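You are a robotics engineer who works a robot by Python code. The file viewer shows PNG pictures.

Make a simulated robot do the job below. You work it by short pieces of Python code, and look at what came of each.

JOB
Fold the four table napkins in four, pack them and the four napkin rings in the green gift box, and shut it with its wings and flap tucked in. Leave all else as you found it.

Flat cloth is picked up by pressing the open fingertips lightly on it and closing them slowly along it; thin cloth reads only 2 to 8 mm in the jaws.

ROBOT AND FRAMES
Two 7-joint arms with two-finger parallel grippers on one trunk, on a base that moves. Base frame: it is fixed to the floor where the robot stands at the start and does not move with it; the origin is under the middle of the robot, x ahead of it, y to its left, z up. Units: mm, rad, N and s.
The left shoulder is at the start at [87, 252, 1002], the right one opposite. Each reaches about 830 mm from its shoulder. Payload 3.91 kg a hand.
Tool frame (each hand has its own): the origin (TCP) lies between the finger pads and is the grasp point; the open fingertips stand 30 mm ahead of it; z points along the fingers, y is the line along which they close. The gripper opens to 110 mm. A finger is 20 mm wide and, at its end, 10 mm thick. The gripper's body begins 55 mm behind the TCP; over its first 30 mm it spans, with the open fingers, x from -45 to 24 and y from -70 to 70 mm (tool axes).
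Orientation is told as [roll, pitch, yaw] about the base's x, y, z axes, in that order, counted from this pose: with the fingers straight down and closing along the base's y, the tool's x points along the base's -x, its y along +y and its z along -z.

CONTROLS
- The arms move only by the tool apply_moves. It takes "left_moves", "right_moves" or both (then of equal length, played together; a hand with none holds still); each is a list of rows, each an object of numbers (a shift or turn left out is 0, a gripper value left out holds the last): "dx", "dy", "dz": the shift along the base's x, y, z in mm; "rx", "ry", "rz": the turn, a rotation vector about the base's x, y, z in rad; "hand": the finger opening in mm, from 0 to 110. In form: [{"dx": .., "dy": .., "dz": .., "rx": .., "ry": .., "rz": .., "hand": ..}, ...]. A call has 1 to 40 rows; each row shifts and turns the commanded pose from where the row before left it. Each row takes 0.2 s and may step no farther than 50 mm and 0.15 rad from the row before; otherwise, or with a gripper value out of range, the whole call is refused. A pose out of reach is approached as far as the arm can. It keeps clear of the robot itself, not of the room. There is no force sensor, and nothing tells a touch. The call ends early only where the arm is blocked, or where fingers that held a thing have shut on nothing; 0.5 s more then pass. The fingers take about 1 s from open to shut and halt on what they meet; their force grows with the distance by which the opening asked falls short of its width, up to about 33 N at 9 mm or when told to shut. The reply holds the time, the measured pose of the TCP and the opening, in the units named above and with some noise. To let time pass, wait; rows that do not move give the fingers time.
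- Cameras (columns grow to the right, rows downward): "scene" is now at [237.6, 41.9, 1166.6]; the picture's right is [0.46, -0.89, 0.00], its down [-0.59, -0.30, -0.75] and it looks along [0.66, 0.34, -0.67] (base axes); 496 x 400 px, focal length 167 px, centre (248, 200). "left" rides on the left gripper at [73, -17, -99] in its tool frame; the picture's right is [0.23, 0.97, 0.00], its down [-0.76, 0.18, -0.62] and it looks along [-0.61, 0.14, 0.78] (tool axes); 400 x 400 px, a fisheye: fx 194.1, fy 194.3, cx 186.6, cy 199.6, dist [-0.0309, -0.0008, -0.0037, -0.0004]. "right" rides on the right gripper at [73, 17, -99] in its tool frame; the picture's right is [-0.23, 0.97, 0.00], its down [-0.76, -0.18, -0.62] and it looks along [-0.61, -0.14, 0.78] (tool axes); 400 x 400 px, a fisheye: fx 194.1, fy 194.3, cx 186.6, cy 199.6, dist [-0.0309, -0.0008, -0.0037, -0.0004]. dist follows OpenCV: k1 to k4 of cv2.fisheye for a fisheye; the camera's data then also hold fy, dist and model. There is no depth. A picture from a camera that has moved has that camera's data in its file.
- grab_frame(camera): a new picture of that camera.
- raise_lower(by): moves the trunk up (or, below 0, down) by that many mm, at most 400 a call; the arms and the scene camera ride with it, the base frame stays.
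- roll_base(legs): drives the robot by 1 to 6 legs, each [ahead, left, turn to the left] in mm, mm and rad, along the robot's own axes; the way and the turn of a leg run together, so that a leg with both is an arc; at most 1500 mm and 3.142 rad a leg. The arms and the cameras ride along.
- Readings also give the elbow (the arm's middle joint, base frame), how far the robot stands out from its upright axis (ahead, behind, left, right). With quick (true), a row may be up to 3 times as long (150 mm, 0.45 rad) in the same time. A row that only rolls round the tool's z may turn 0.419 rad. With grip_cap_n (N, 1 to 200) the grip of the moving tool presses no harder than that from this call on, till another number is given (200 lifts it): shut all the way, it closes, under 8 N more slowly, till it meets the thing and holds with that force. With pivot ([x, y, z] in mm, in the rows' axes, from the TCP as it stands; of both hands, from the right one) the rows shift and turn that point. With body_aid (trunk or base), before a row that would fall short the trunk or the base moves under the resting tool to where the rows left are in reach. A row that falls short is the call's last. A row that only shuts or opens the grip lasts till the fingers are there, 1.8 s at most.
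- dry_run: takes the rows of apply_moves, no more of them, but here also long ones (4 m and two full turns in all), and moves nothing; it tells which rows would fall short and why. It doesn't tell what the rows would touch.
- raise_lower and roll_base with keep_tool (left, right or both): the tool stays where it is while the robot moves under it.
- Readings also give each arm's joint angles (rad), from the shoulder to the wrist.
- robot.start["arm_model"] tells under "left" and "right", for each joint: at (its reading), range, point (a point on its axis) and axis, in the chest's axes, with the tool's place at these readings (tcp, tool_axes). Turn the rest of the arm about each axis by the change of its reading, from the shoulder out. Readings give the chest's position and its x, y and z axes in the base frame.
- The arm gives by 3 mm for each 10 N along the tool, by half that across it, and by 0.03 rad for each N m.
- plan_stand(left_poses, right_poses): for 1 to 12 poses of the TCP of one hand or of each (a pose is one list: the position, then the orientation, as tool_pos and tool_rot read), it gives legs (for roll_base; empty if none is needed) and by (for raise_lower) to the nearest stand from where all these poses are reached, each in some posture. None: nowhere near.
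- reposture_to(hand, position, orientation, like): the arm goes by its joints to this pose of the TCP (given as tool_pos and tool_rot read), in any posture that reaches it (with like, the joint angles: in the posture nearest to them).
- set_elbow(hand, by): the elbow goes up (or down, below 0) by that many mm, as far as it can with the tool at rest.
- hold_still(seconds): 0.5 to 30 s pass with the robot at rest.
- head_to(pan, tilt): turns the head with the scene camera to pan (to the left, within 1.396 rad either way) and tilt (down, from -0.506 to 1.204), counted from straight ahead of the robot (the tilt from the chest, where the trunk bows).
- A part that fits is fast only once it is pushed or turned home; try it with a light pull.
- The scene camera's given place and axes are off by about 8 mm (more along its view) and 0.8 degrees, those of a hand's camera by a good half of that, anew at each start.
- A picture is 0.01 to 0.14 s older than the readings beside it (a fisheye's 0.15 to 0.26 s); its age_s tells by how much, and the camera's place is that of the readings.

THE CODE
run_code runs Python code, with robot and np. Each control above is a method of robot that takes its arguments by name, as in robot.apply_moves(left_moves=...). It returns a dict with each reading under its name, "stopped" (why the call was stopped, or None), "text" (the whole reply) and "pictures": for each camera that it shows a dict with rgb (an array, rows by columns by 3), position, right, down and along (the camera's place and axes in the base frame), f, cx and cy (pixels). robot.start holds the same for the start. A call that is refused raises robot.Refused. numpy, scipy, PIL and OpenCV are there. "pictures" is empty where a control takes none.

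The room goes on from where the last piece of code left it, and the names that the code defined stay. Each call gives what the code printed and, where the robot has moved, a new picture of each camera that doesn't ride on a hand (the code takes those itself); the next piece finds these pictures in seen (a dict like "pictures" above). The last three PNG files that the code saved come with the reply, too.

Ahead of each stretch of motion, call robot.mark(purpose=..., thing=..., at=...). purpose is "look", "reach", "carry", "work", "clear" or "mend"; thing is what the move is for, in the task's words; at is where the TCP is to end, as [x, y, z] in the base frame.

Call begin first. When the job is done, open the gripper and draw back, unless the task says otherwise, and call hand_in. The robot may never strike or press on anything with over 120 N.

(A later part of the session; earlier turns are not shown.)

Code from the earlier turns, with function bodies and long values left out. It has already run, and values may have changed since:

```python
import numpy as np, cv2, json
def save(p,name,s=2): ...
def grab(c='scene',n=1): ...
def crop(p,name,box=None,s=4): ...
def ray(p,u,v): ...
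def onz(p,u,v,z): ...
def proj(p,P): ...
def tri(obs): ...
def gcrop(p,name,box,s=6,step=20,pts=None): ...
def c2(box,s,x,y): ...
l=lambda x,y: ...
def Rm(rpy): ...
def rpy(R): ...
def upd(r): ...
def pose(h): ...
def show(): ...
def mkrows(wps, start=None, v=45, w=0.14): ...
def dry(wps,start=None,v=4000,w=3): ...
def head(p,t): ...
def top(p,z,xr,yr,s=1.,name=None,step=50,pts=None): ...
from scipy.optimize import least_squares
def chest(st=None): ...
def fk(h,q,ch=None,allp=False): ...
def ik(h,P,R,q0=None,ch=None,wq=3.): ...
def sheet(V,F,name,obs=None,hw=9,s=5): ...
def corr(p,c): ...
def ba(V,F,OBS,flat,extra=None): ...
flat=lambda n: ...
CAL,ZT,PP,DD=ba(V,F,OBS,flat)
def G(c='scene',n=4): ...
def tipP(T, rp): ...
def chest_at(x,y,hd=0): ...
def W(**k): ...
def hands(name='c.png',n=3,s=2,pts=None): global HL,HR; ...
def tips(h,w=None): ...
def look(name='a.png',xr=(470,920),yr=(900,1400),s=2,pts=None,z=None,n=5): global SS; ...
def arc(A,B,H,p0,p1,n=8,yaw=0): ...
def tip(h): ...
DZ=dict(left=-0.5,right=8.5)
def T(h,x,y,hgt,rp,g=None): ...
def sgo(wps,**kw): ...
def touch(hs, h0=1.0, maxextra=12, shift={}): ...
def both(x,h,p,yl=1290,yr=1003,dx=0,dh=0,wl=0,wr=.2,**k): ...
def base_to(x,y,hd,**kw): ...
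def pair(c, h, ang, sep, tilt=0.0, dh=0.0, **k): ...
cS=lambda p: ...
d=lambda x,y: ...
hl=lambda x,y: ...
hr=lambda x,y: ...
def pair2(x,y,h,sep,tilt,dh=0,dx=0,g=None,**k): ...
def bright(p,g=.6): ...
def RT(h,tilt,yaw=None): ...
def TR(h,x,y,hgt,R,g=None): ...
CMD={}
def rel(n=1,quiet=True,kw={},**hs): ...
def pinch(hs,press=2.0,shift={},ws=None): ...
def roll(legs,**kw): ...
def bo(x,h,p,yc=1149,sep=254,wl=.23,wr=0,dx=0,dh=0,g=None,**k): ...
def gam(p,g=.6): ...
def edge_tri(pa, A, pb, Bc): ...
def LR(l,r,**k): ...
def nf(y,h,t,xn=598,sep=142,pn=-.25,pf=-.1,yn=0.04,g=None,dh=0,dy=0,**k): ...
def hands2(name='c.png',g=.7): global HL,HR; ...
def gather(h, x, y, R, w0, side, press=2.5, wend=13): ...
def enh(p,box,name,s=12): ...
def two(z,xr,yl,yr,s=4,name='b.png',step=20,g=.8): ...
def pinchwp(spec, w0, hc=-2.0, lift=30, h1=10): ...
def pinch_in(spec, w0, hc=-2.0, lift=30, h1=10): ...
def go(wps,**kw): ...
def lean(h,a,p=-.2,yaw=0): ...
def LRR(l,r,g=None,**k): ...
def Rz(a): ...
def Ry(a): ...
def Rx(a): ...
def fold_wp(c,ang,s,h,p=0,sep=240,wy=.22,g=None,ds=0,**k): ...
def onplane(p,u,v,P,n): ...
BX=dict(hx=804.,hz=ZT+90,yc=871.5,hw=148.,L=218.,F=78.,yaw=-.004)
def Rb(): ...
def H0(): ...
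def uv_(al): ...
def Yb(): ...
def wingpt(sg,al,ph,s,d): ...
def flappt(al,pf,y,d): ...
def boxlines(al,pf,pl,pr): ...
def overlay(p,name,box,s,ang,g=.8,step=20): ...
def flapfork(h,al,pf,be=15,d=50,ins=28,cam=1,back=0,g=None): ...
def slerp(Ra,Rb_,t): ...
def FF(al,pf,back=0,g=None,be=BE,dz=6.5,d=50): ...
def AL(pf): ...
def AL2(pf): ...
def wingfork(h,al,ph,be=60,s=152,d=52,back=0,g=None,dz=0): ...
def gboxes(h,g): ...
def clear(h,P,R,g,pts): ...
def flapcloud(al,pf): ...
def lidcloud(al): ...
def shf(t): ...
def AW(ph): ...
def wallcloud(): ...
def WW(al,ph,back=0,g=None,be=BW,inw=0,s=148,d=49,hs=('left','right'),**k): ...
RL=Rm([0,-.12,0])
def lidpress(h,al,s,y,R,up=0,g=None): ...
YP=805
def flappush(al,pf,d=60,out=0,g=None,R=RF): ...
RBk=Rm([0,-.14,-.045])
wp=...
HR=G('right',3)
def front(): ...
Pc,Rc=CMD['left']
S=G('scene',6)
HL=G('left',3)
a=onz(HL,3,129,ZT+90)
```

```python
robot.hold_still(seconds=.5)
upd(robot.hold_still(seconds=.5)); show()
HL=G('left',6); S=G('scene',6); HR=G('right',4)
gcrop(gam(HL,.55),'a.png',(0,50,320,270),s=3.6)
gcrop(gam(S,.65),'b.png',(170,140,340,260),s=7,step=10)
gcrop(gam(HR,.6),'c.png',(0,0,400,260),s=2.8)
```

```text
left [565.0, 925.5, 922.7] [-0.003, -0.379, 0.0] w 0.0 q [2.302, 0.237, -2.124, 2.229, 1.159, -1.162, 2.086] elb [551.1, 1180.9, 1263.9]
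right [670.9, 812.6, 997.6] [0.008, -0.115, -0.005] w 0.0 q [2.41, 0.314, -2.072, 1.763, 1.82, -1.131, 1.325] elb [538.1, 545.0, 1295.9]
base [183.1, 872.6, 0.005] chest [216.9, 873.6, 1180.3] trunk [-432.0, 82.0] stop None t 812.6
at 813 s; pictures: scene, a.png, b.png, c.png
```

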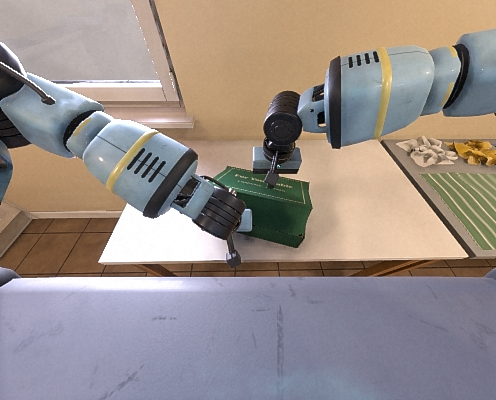

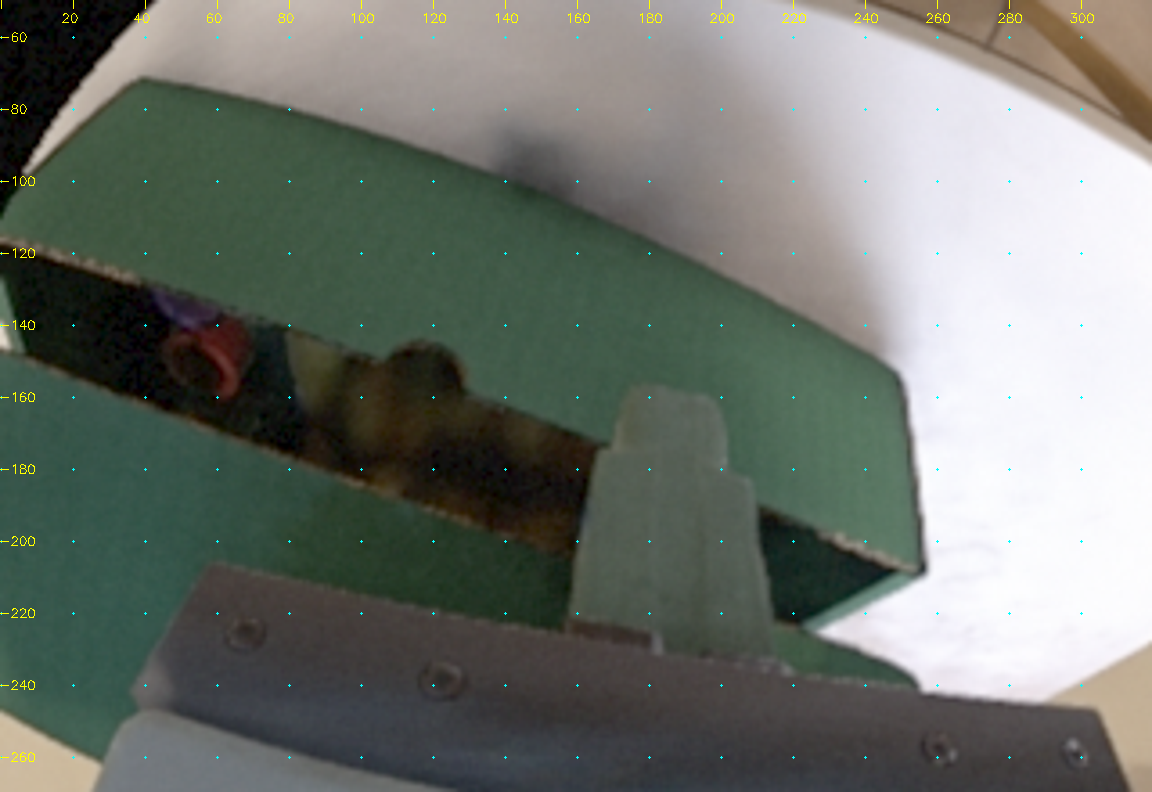

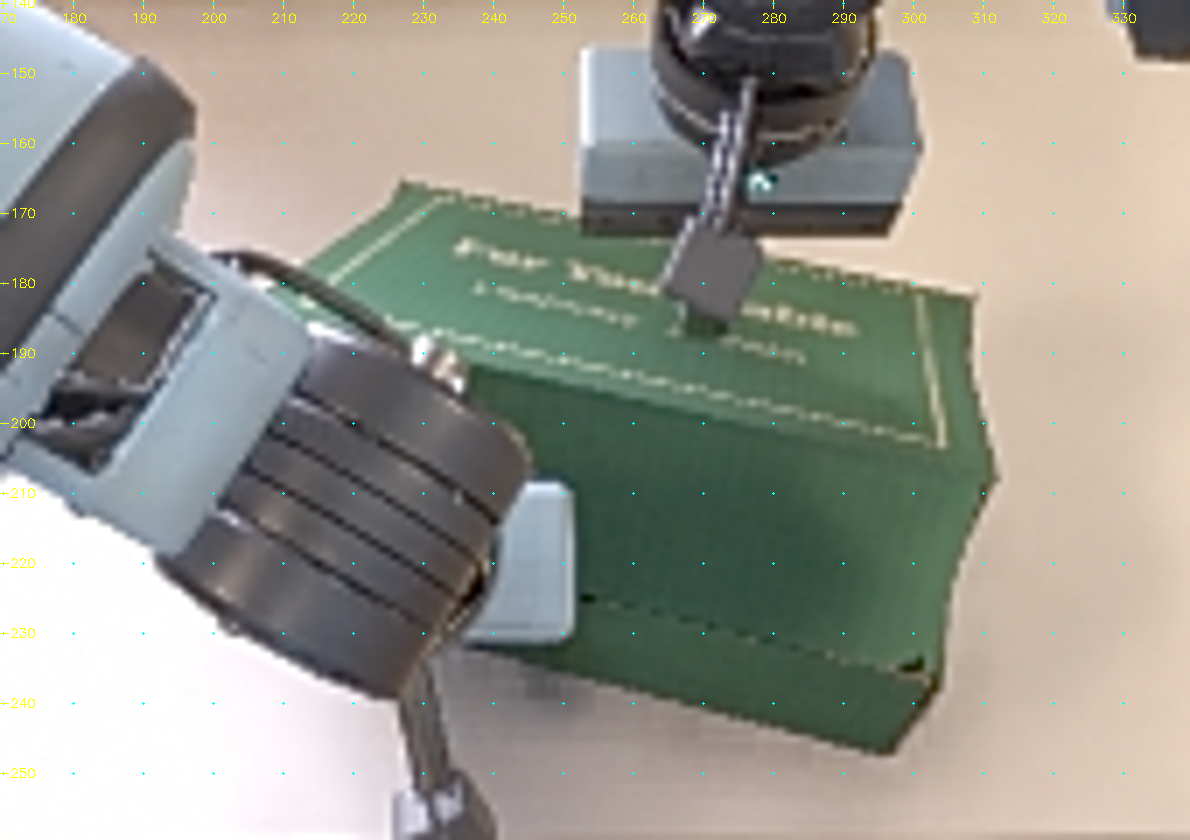

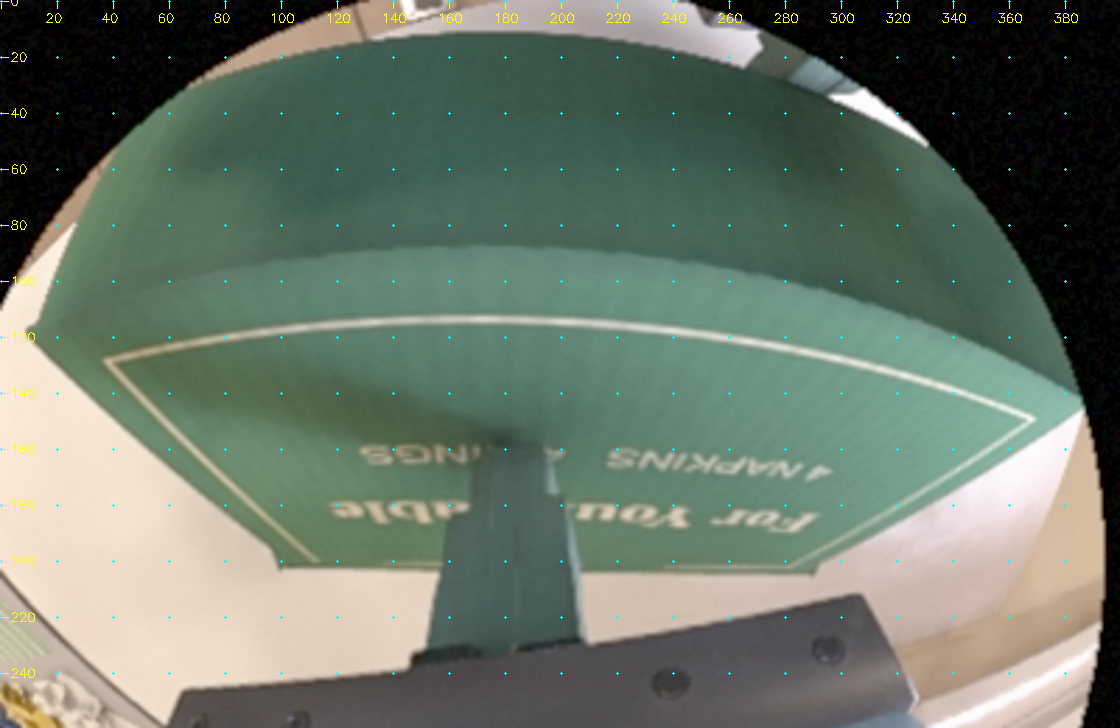

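```python
def rimpt(sg,back=0,low=0): return H0()+Rb()@np.array([(-220.5 if not back else 1.5),sg*159,-90*low])
def fitbox(obs,x0=None,free=('hx','yc','yaw')):
    keys=list(free)
    def f(x):
        for k_,v_ in zip(keys,x): BX[k_]=v_
        return np.concatenate([(np.ravel(proj(p_,np.array([fn(x[len(keys):])])))-np.array(uv)) for p_,uv,fn in obs])
    s_=least_squares(f,[BX[k_] for k_ in keys]+list(x0 or []),x_scale=[1,1,.005]+[.3]*len(x0 or [])); r_=f(s_.x)
    print({k_:round(BX[k_],3) for k_ in keys},np.round(s_.x[len(keys):],1),'res',np.round(r_,1)); return s_.x[len(keys):]
def crease(sg,al): return flappt(al,0,sg*149,0)-1.5*uv_(al)[1]+1.5*uv_(al)[0]
obs=[(S,(227,165.5),lambda a:rimpt(1,1)),(S,(309,182),lambda a:rimpt(-1,1)),(S,(304,237),lambda a:rimpt(-1)),(S,(296.5,247.3),lambda a:rimpt(-1,0,1)),
     (S,(312,207.7),lambda a:crease(-1,a[0])),(HL,(39,71.5),lambda a:rimpt(-1,0,1)),(HL,(250,153),lambda a:rimpt(1,0,1)),(HL,(257,208.5),lambda a:rimpt(1))]
a_=fitbox(obs,[27.])
overlay(HL,'a.png',(0,50,320,270),3.6,(a_[0],85,89,89),g=.55)
overlay(S,'b.png',(170,140,340,260),7,(a_[0],85,89,89))
for h in('left','right'): print(h,np.round(Rb().T@(tip(h)-[0,0,DZ[h]]-H0()),1))
```

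```text
{'hx': np.float64(799.187), 'yc': np.float64(805.739), 'yaw': np.float64(-0.279)} [27.9] res [ 0.6 -1.3  0.4 -0.9 -0.1 -1.3 -0.  -0.6  0.3  0.1  0.1 -1.1  0.1 -0.5
  0.2  0.1]
left [-247.4   53.6   10.2]
right [-122.   -27.6   74.2]
at 813 s; pictures: a.png, b.png
```

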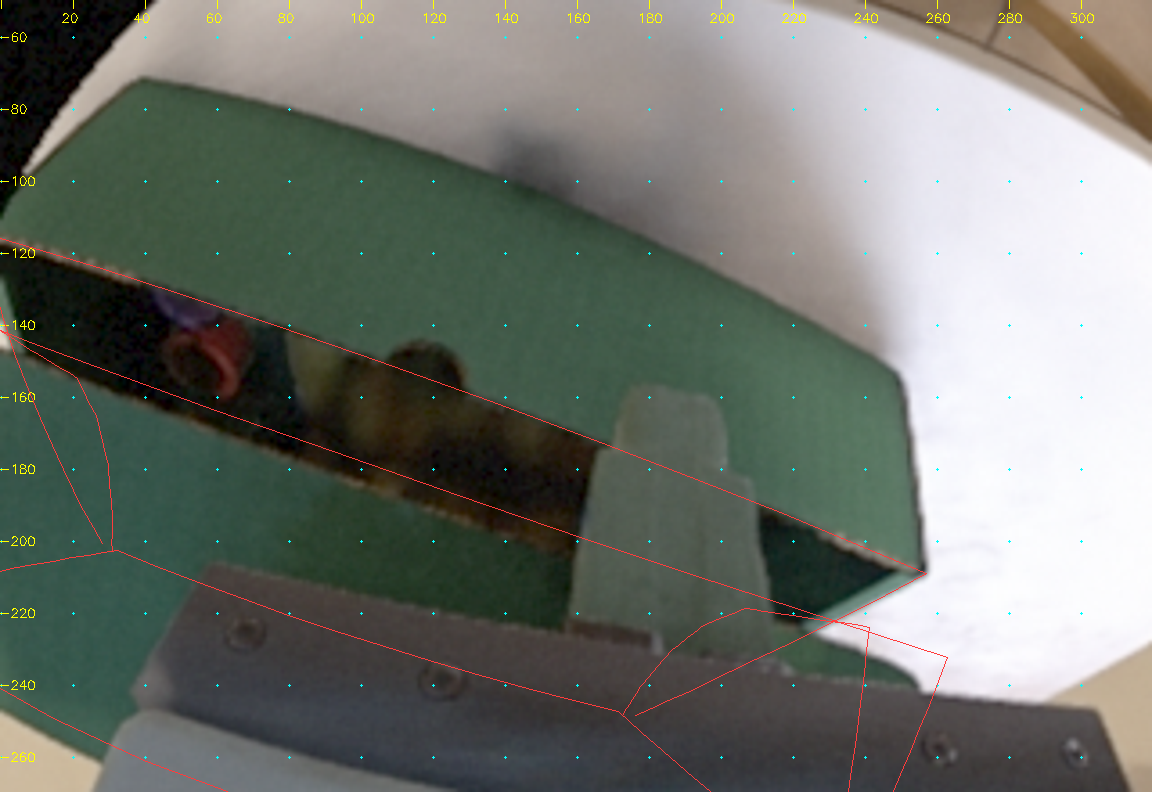

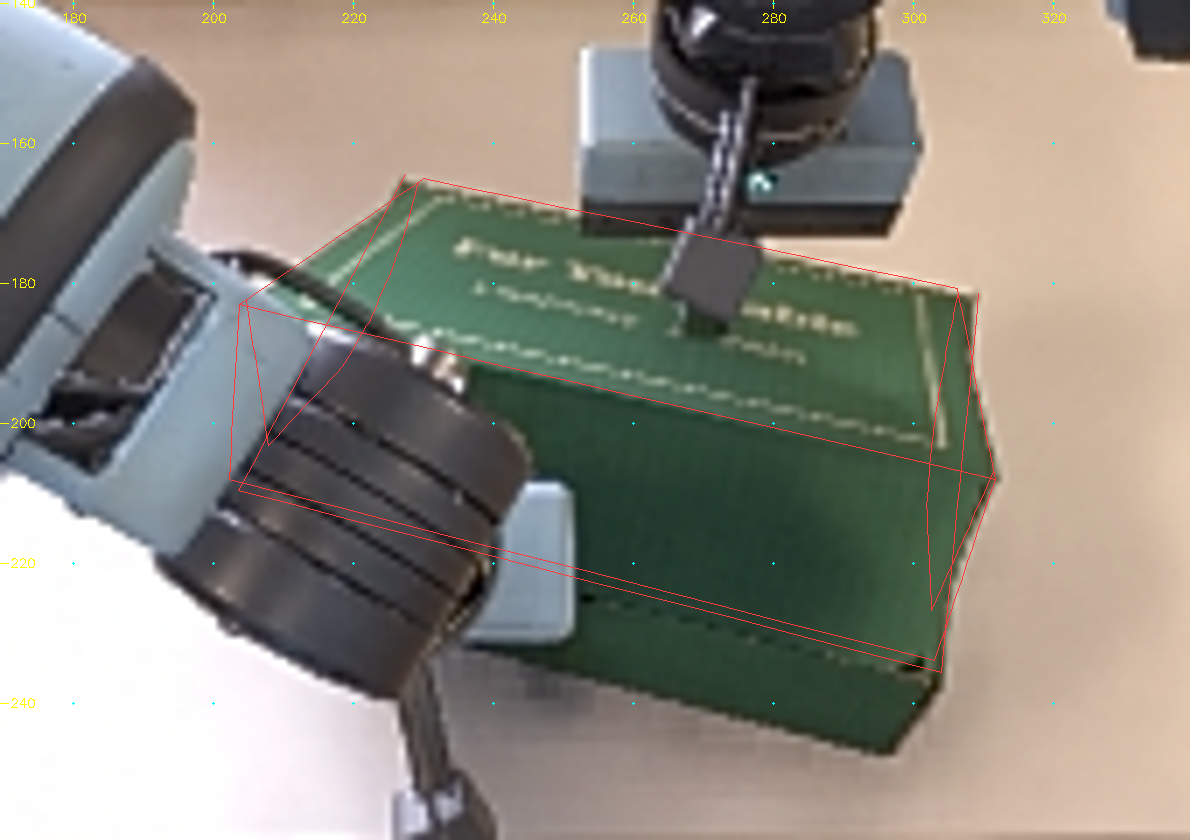

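```python
VW=63.; VT=np.radians(25); VY=70.
def vpose(al,pf,back=0,g=VW,w=VW,tau=VT,y=VY,up=0):
    R=Rb()@RT('left',-tau); u,n=uv_(al); f,m=uv_(al-pf); C=flappt(al,0,y,0)
    # tip middle t: F=t+w/2*ty on the lid's top, N=t-w/2*ty on the flap's outer face
    A=np.array([n,m,Yb()]); b=np.array([n@C-1.5-w/2*(n@R[:,1]),m@C-1.5+w/2*(m@R[:,1]),Yb()@C])
    t=np.linalg.solve(A,b)
    vpose.info=(round((t-w/2*R[:,1]-C)@f,1),round((C-t-w/2*R[:,1])@u,1),round((t-w/2*R[:,1])[2]-ZT,1))
    t=t-back*R[:,2]+[0,0,DZ['left']+up]
    return (t-30*R[:,2],R,g)
for al,pf in[(28,66),(28,75),(26,90),(25,105),(21,105),(17,104)]:
    P,R,_=vpose(al,pf); print(al,pf,np.round(P),'dN, F from crease, hN',vpose.info)
Rl=pose('left')[1]; V0=vpose(28,70,back=28)
wp=[W(left=TR('left',553,932,135,Rl,0),v=20),W(left=TR('left',562,945,200,slerp(Rl,V0[1],.5),VW)),W(left=V0)]
rest=[W(left=vpose(al,pf)) for al,pf in[(28,70),(25,105),(17,104)]]
print(dry(wp+rest))
robot.mark(purpose='mend',thing="gift box's front flap (new grip on its crease)",at=[float(x) for x in vpose(28,70)[0]])
sgo(wp)
robot.hold_still(seconds=.5)
HL=G('left',4); S=G('scene',5); HR=G('right',3)
overlay(HL,'a.png',(0,0,400,280),2.8,(28,72,89,89),g=.55)
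overlay(S,'b.png',(170,140,340,260),7,(28,72,89,89))
overlay(HR,'c.png',(0,0,400,260),2.8,(28,72,89,89),g=.6)
```

```text
28 66 [607. 934. 995.] dN, F from crease, hN (np.float64(54.1), np.float64(14.5), np.float64(160.2))
28 75 [614. 932. 991.] dN, F from crease, hN (np.float64(50.9), np.float64(23.3), np.float64(156.1))
26 90 [624. 929. 979.] dN, F from crease, hN (np.float64(47.5), np.float64(38.1), np.float64(143.6))
25 105 [634. 926. 970.] dN, F from crease, hN (np.float64(48.0), np.float64(51.5), np.float64(135.1))
21 105 [632. 926. 959.] dN, F from crease, hN (np.float64(45.0), np.float64(54.0), np.float64(123.6))
17 104 [630. 927. 947.] dN, F from crease, hN (np.float64(41.5), np.float64(55.4), np.float64(112.3))
every row is in reach
left [599.2, 937.1, 1020.1] [0.438, 0.0, -1.852] w 62.7 q [2.574, 0.393, -2.093, 2.243, 1.372, -1.0, 0.031] elb [505.0, 1231.1, 1337.9]
right [671.5, 813.0, 995.7] [-0.003, -0.118, 0.0] w 0.0 q [2.412, 0.309, -2.073, 1.761, 1.815, -1.136, 1.326] elb [537.9, 547.0, 1295.9]
base [183.1, 872.6, 0.005] chest [217.3, 873.8, 1179.5] trunk [-432.0, 82.0] stop None t 816.3
at 817 s; pictures: scene, a.png, b.png, c.png
```

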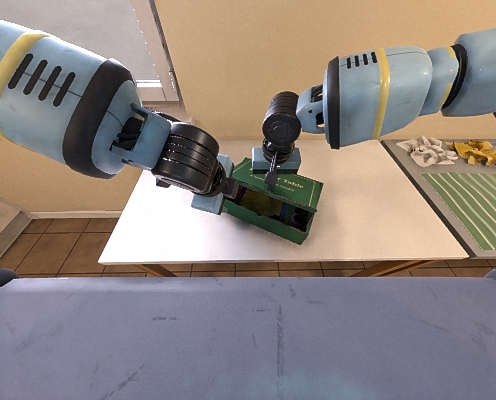

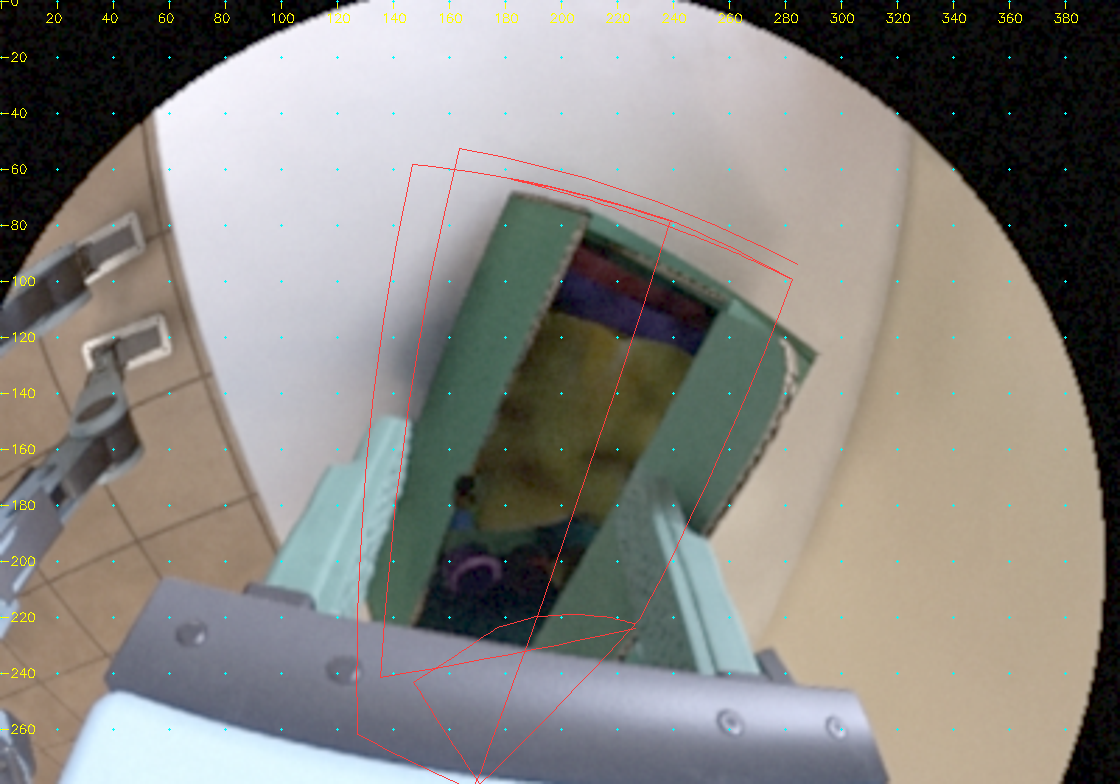

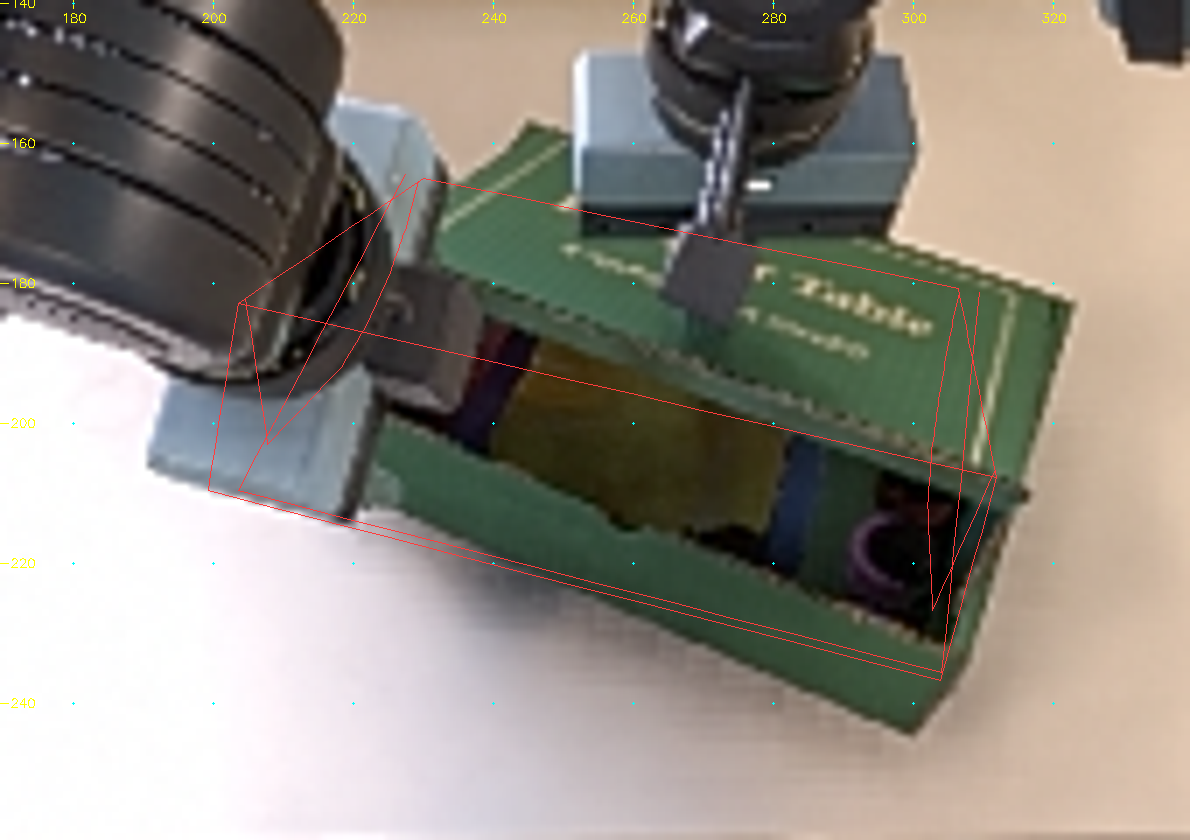

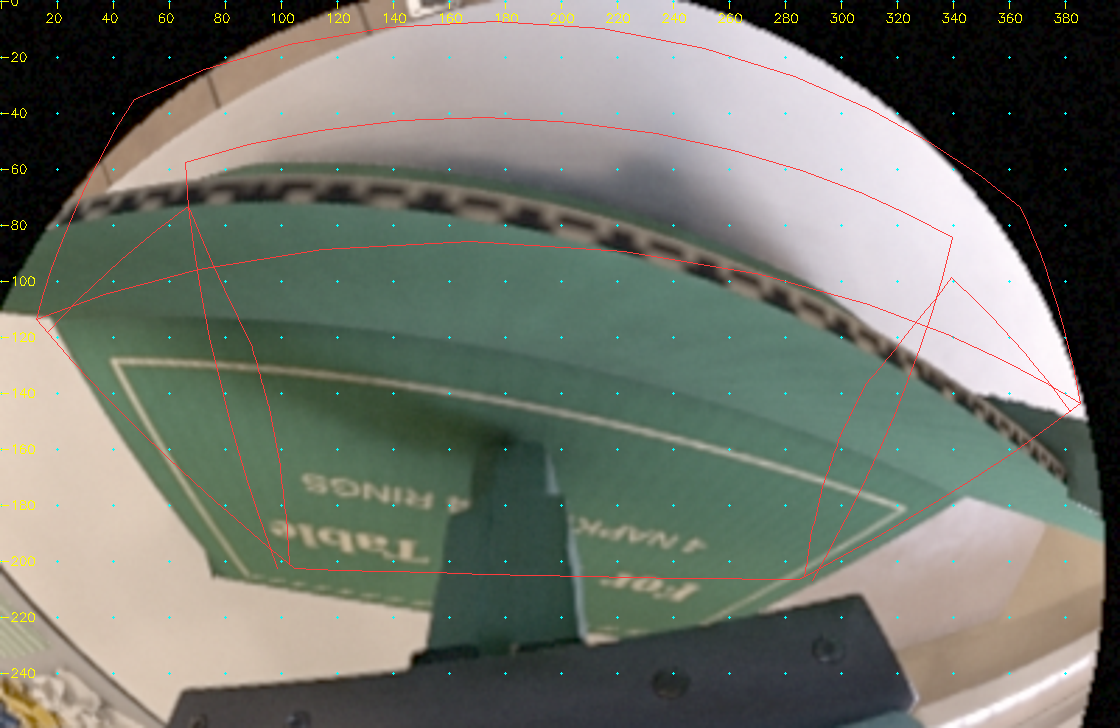

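```python
HL=G('left',3); S=G('scene',6); HR=G('right',3)
gcrop(gam(HL,.55),'a.png',(100,50,320,260),s=5,step=10)
gcrop(gam(S,.65),'b.png',(200,140,340,260),s=8,step=10)
gcrop(gam(HR,.6),'c.png',(0,20,400,260),s=3)
```

```text
at 817 s; pictures: a.png, b.png, c.png
```

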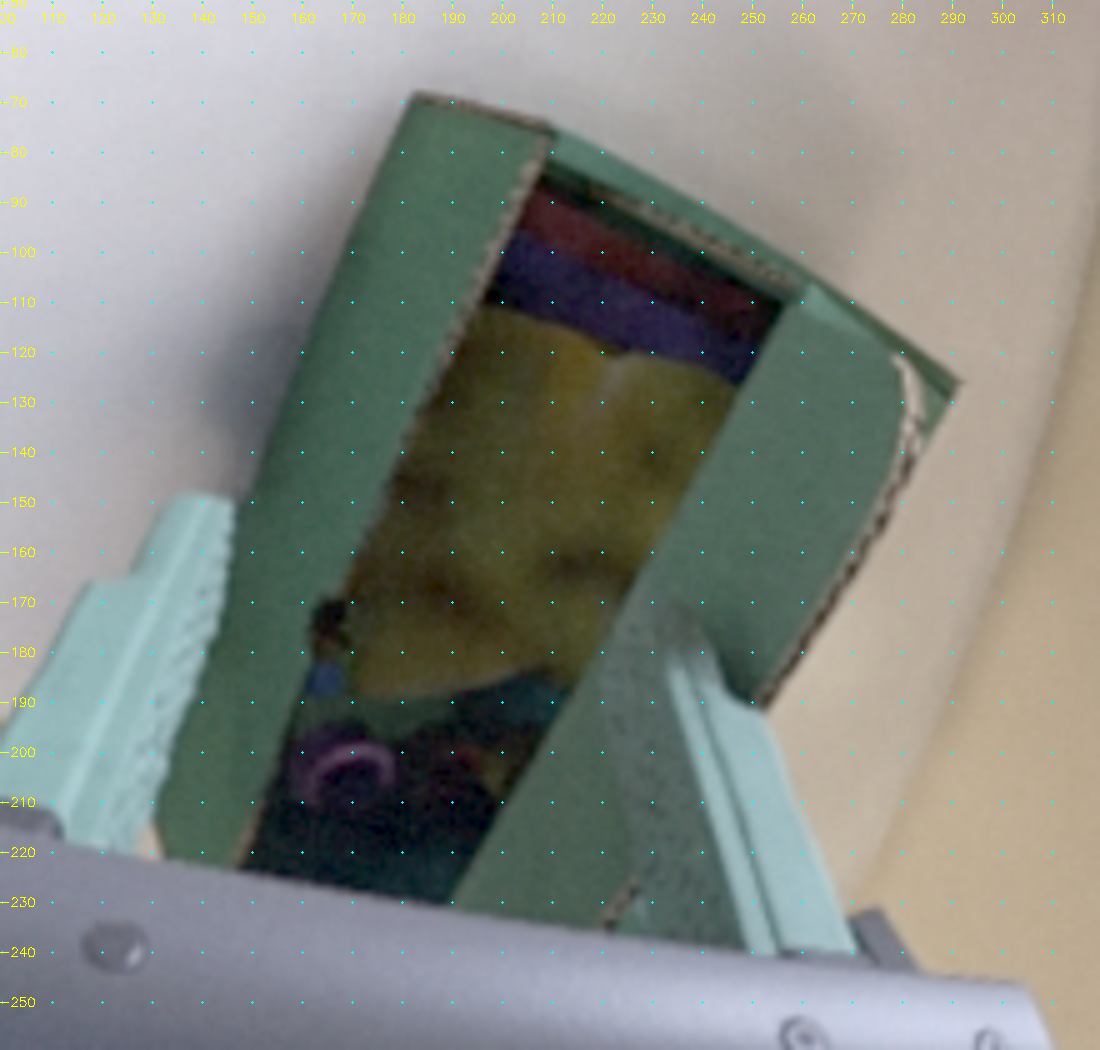

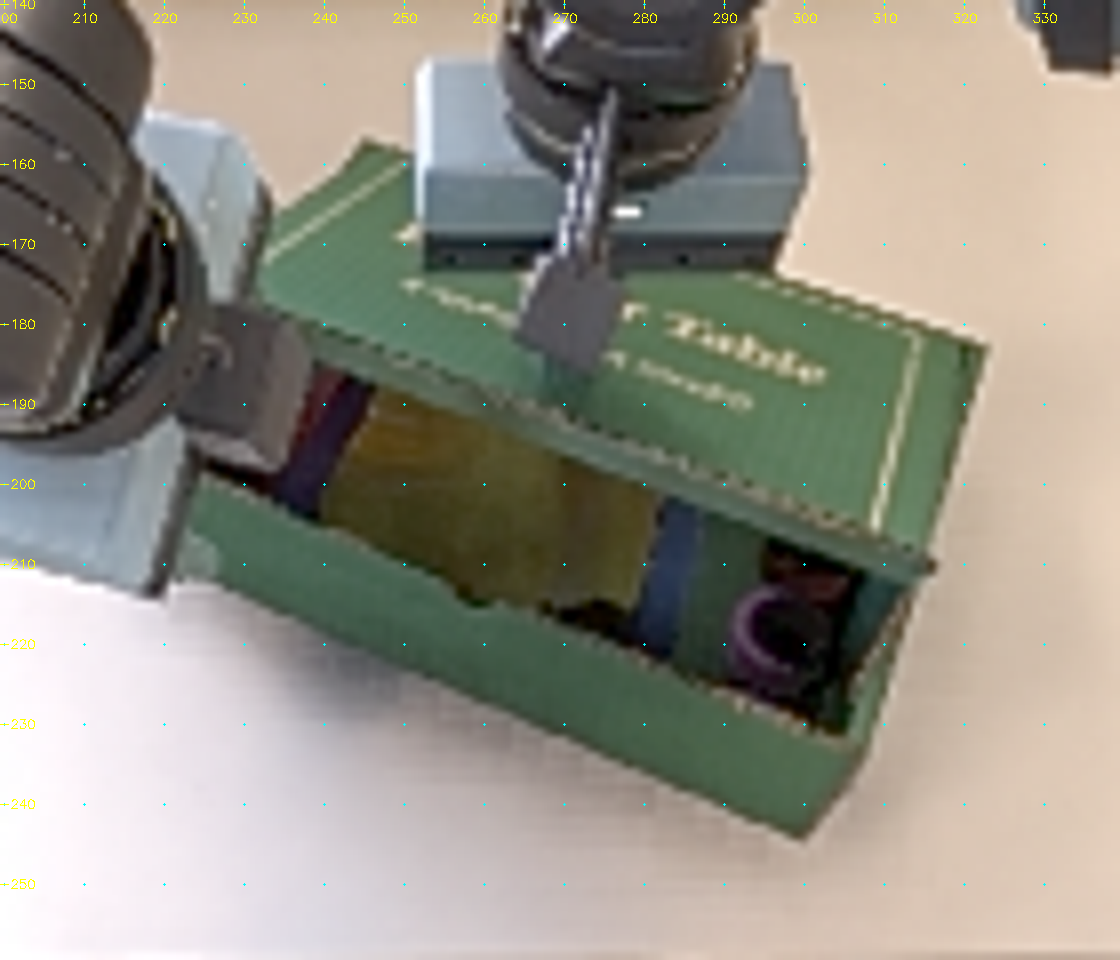

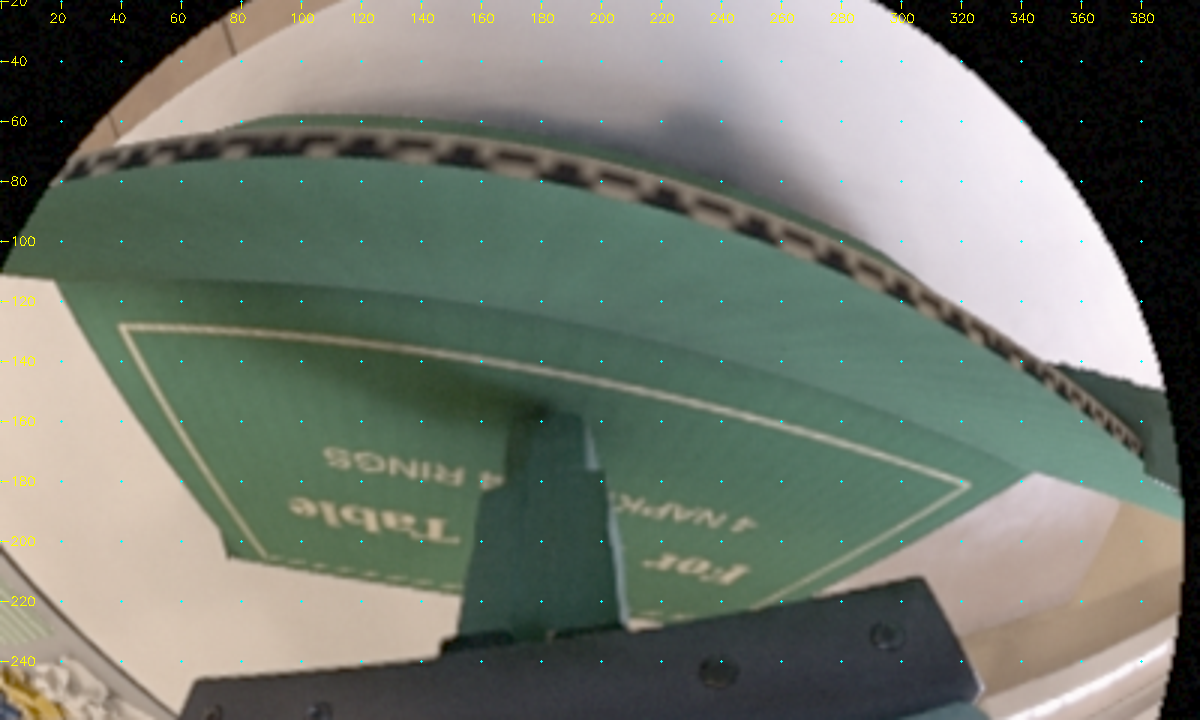

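```python
def fedge(y,al,pf,d=78): return flappt(al,pf,y,d)
obs=[(S,(245,157),lambda a:rimpt(1,1)),(S,(323,182.5),lambda a:rimpt(-1,1)),(S,(307.5,233),lambda a:rimpt(-1)),(S,(300,244.5),lambda a:rimpt(-1,0,1)),
     (HL,(182,68),lambda a:rimpt(1,0,1)),(HL,(210,74),lambda a:rimpt(1)),(HL,(292,126),lambda a:rimpt(1,1)),
     (HL,(260,107),lambda a:flappt(a[0],0,148,0)),(HL,(283,133),lambda a:fedge(128,a[0],a[1])),(HR,(18,113),lambda a:crease(-1,a[0])+[0,0,8]),(HR,(345,177),lambda a:crease(1,a[0])+[0,0,8])]
a_=fitbox(obs,[23.,-25.])
overlay(HL,'a.png',(100,50,320,260),5,(a_[0],a_[1],89,89),g=.55)
overlay(S,'b.png',(170,140,340,260),7,(a_[0],a_[1],89,89))
for h in('left','right'): print(h,np.round(Rb().T@(tip(h)-[0,0,DZ[h]]-H0()),1))
P,R=pose('left')
for s_ in(-1,1): print(np.round(Rb().T@(P+30*R[:,2]+s_*36*R[:,1]-H0()),1))
print('crease',np.round(Rb().T@(flappt(a_[0],0,0,0)-H0()),1),'edge',np.round(Rb().T@(flappt(a_[0],a_[1],0,78)-H0()),1))
print({k_:round(v_) for k_,v_ in clear('right',*pose('right'),0,flapcloud(*a_)).items()})
print({k_:round(v_) for k_,v_ in clear('left',*pose('left'),63,flapcloud(*a_)).items()})
```

```text
{'hx': np.float64(822.378), 'yc': np.float64(747.812), 'yaw': np.float64(-0.459)} [ 20.9 -38.9] res [-0.  -1.  -0.2 -0.7 -0.5 -0.7 -0.8 -0.9  2.7 -0.5  3.3 -0.1  1.4 -0.1
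  0.3 -4.4 -2.8  4.4 -1.5 -1.2  3.1  0.9]
left [-271.4   73.1  108.3]
right [-160.9   -6.9   72.3]
[-303.5   67.4   92.5]
[-239.3   78.9  123.1]
crease [-203.7    0.    77.8] edge [-242.9    0.   145.2]
{'f1': 29, 'f2': 33, 'f1u': 32, 'f2u': 38, 'body': 28, 'block': 76, 'cam': 32, 'wrist': 79}
{'f1': -1, 'f2': 71, 'f1u': 8, 'f2u': 71, 'body': 62, 'block': 63, 'cam': 108, 'wrist': 134}
at 817 s; pictures: a.png, b.png
```

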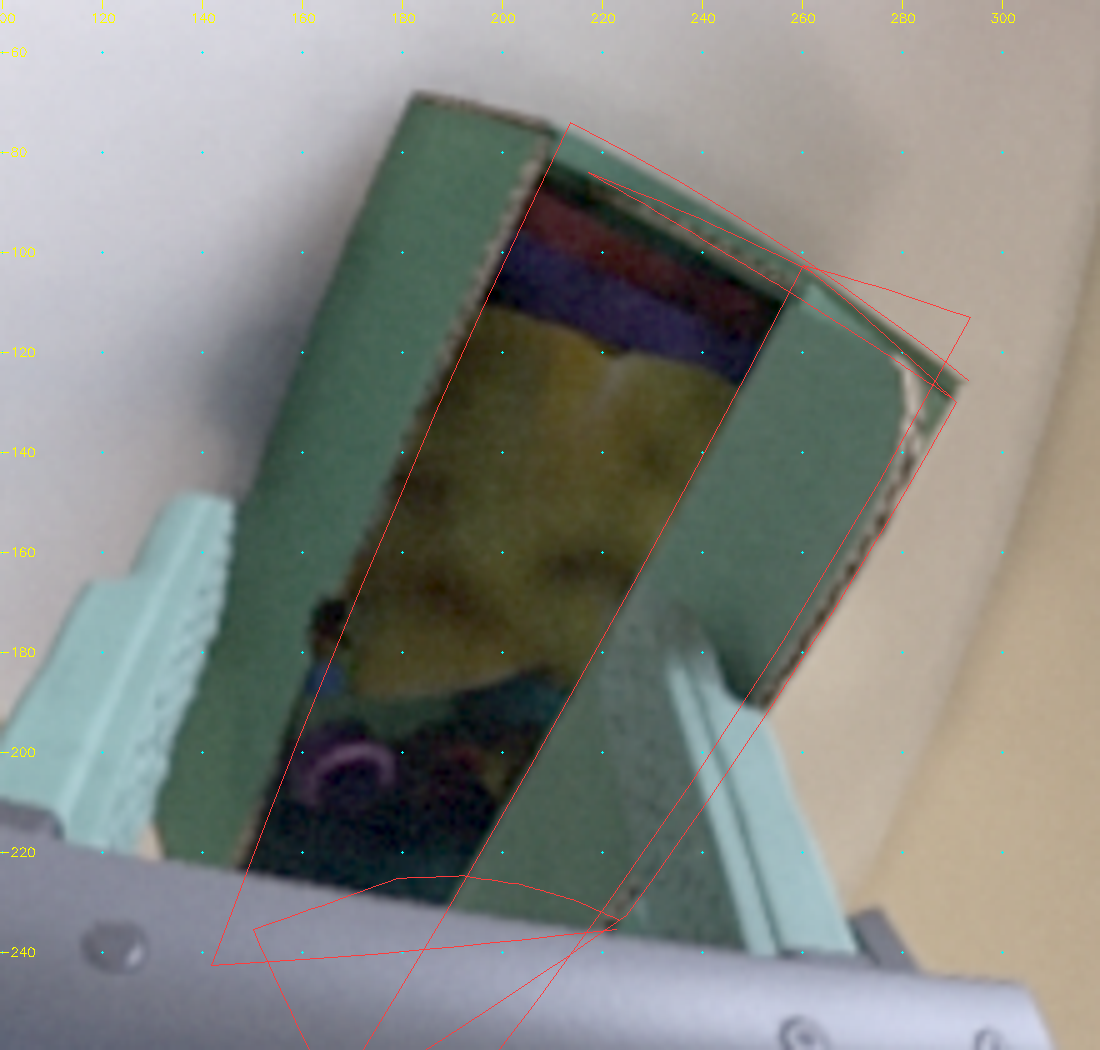

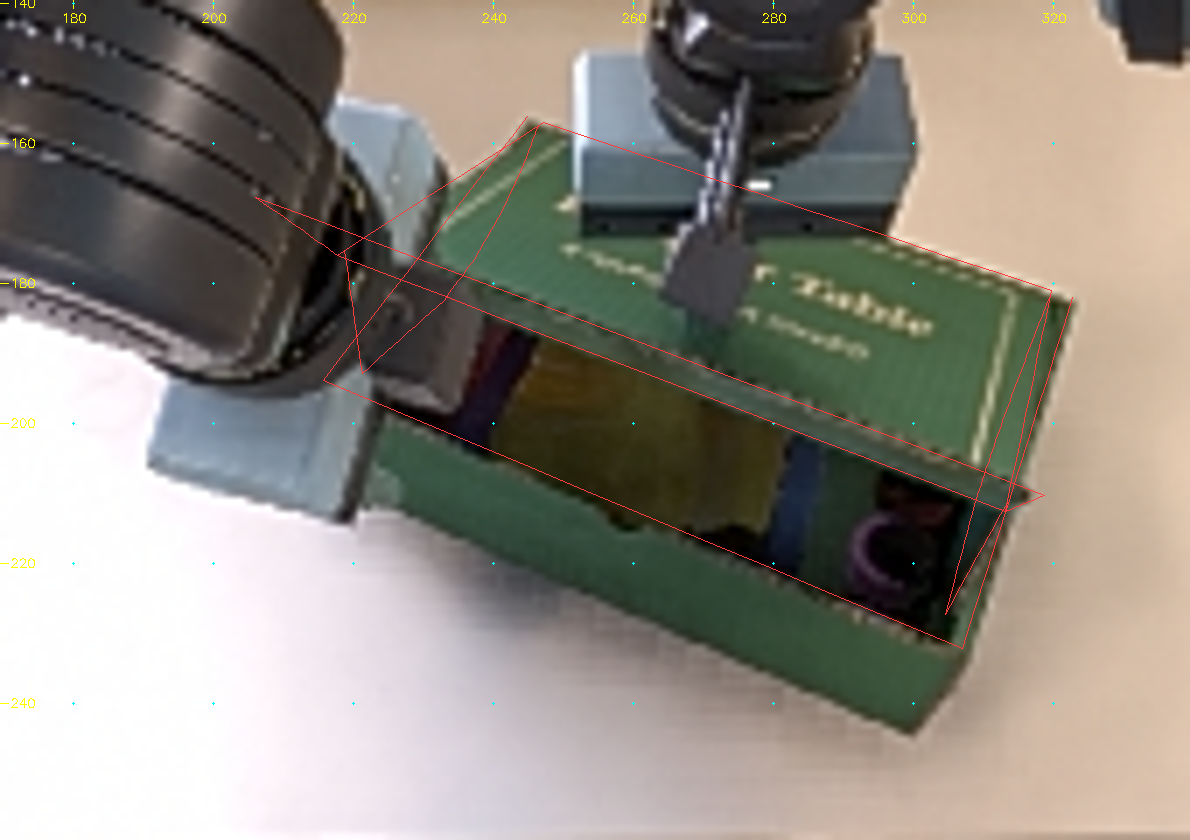

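```python
P,R=CMD['left'] if 'left' in CMD else pose('left')
R2=Rb()@RT('left',-VT)
robot.mark(purpose='mend',thing="gift box's front flap (free it from the finger)",at=[float(x) for x in P+Rb()@np.array([-58,10,8])])
sgo([W(left=(P+Rb()@np.array([-58,10,8]),R2,VW),v=16)])
robot.hold_still(seconds=.8)
HL=G('left',3); S=G('scene',5); HR=G('right',3)
overlay(HL,'a.png',(100,30,360,260),4,(22,20,89,89),g=.55)
overlay(S,'b.png',(170,140,340,260),7,(22,20,89,89))
overlay(HR,'c.png',(0,0,400,260),2.8,(22,20,89,89),g=.6)
```

```text
left [551.0, 971.3, 1027.3] [0.44, -0.002, -2.03] w 63.1 q [2.588, 0.579, -2.068, 2.456, 1.323, -1.009, -0.101] elb [481.1, 1287.1, 1328.9]
right [671.4, 813.0, 996.0] [-0.002, -0.118, 0.0] w 0.0 q [2.41, 0.309, -2.073, 1.761, 1.817, -1.134, 1.325] elb [537.9, 547.0, 1295.9]
base [183.1, 872.6, 0.005] chest [217.1, 873.7, 1179.9] trunk [-432.0, 82.0] stop None t 818.0
at 819 s; pictures: scene, a.png, b.png, c.png
```

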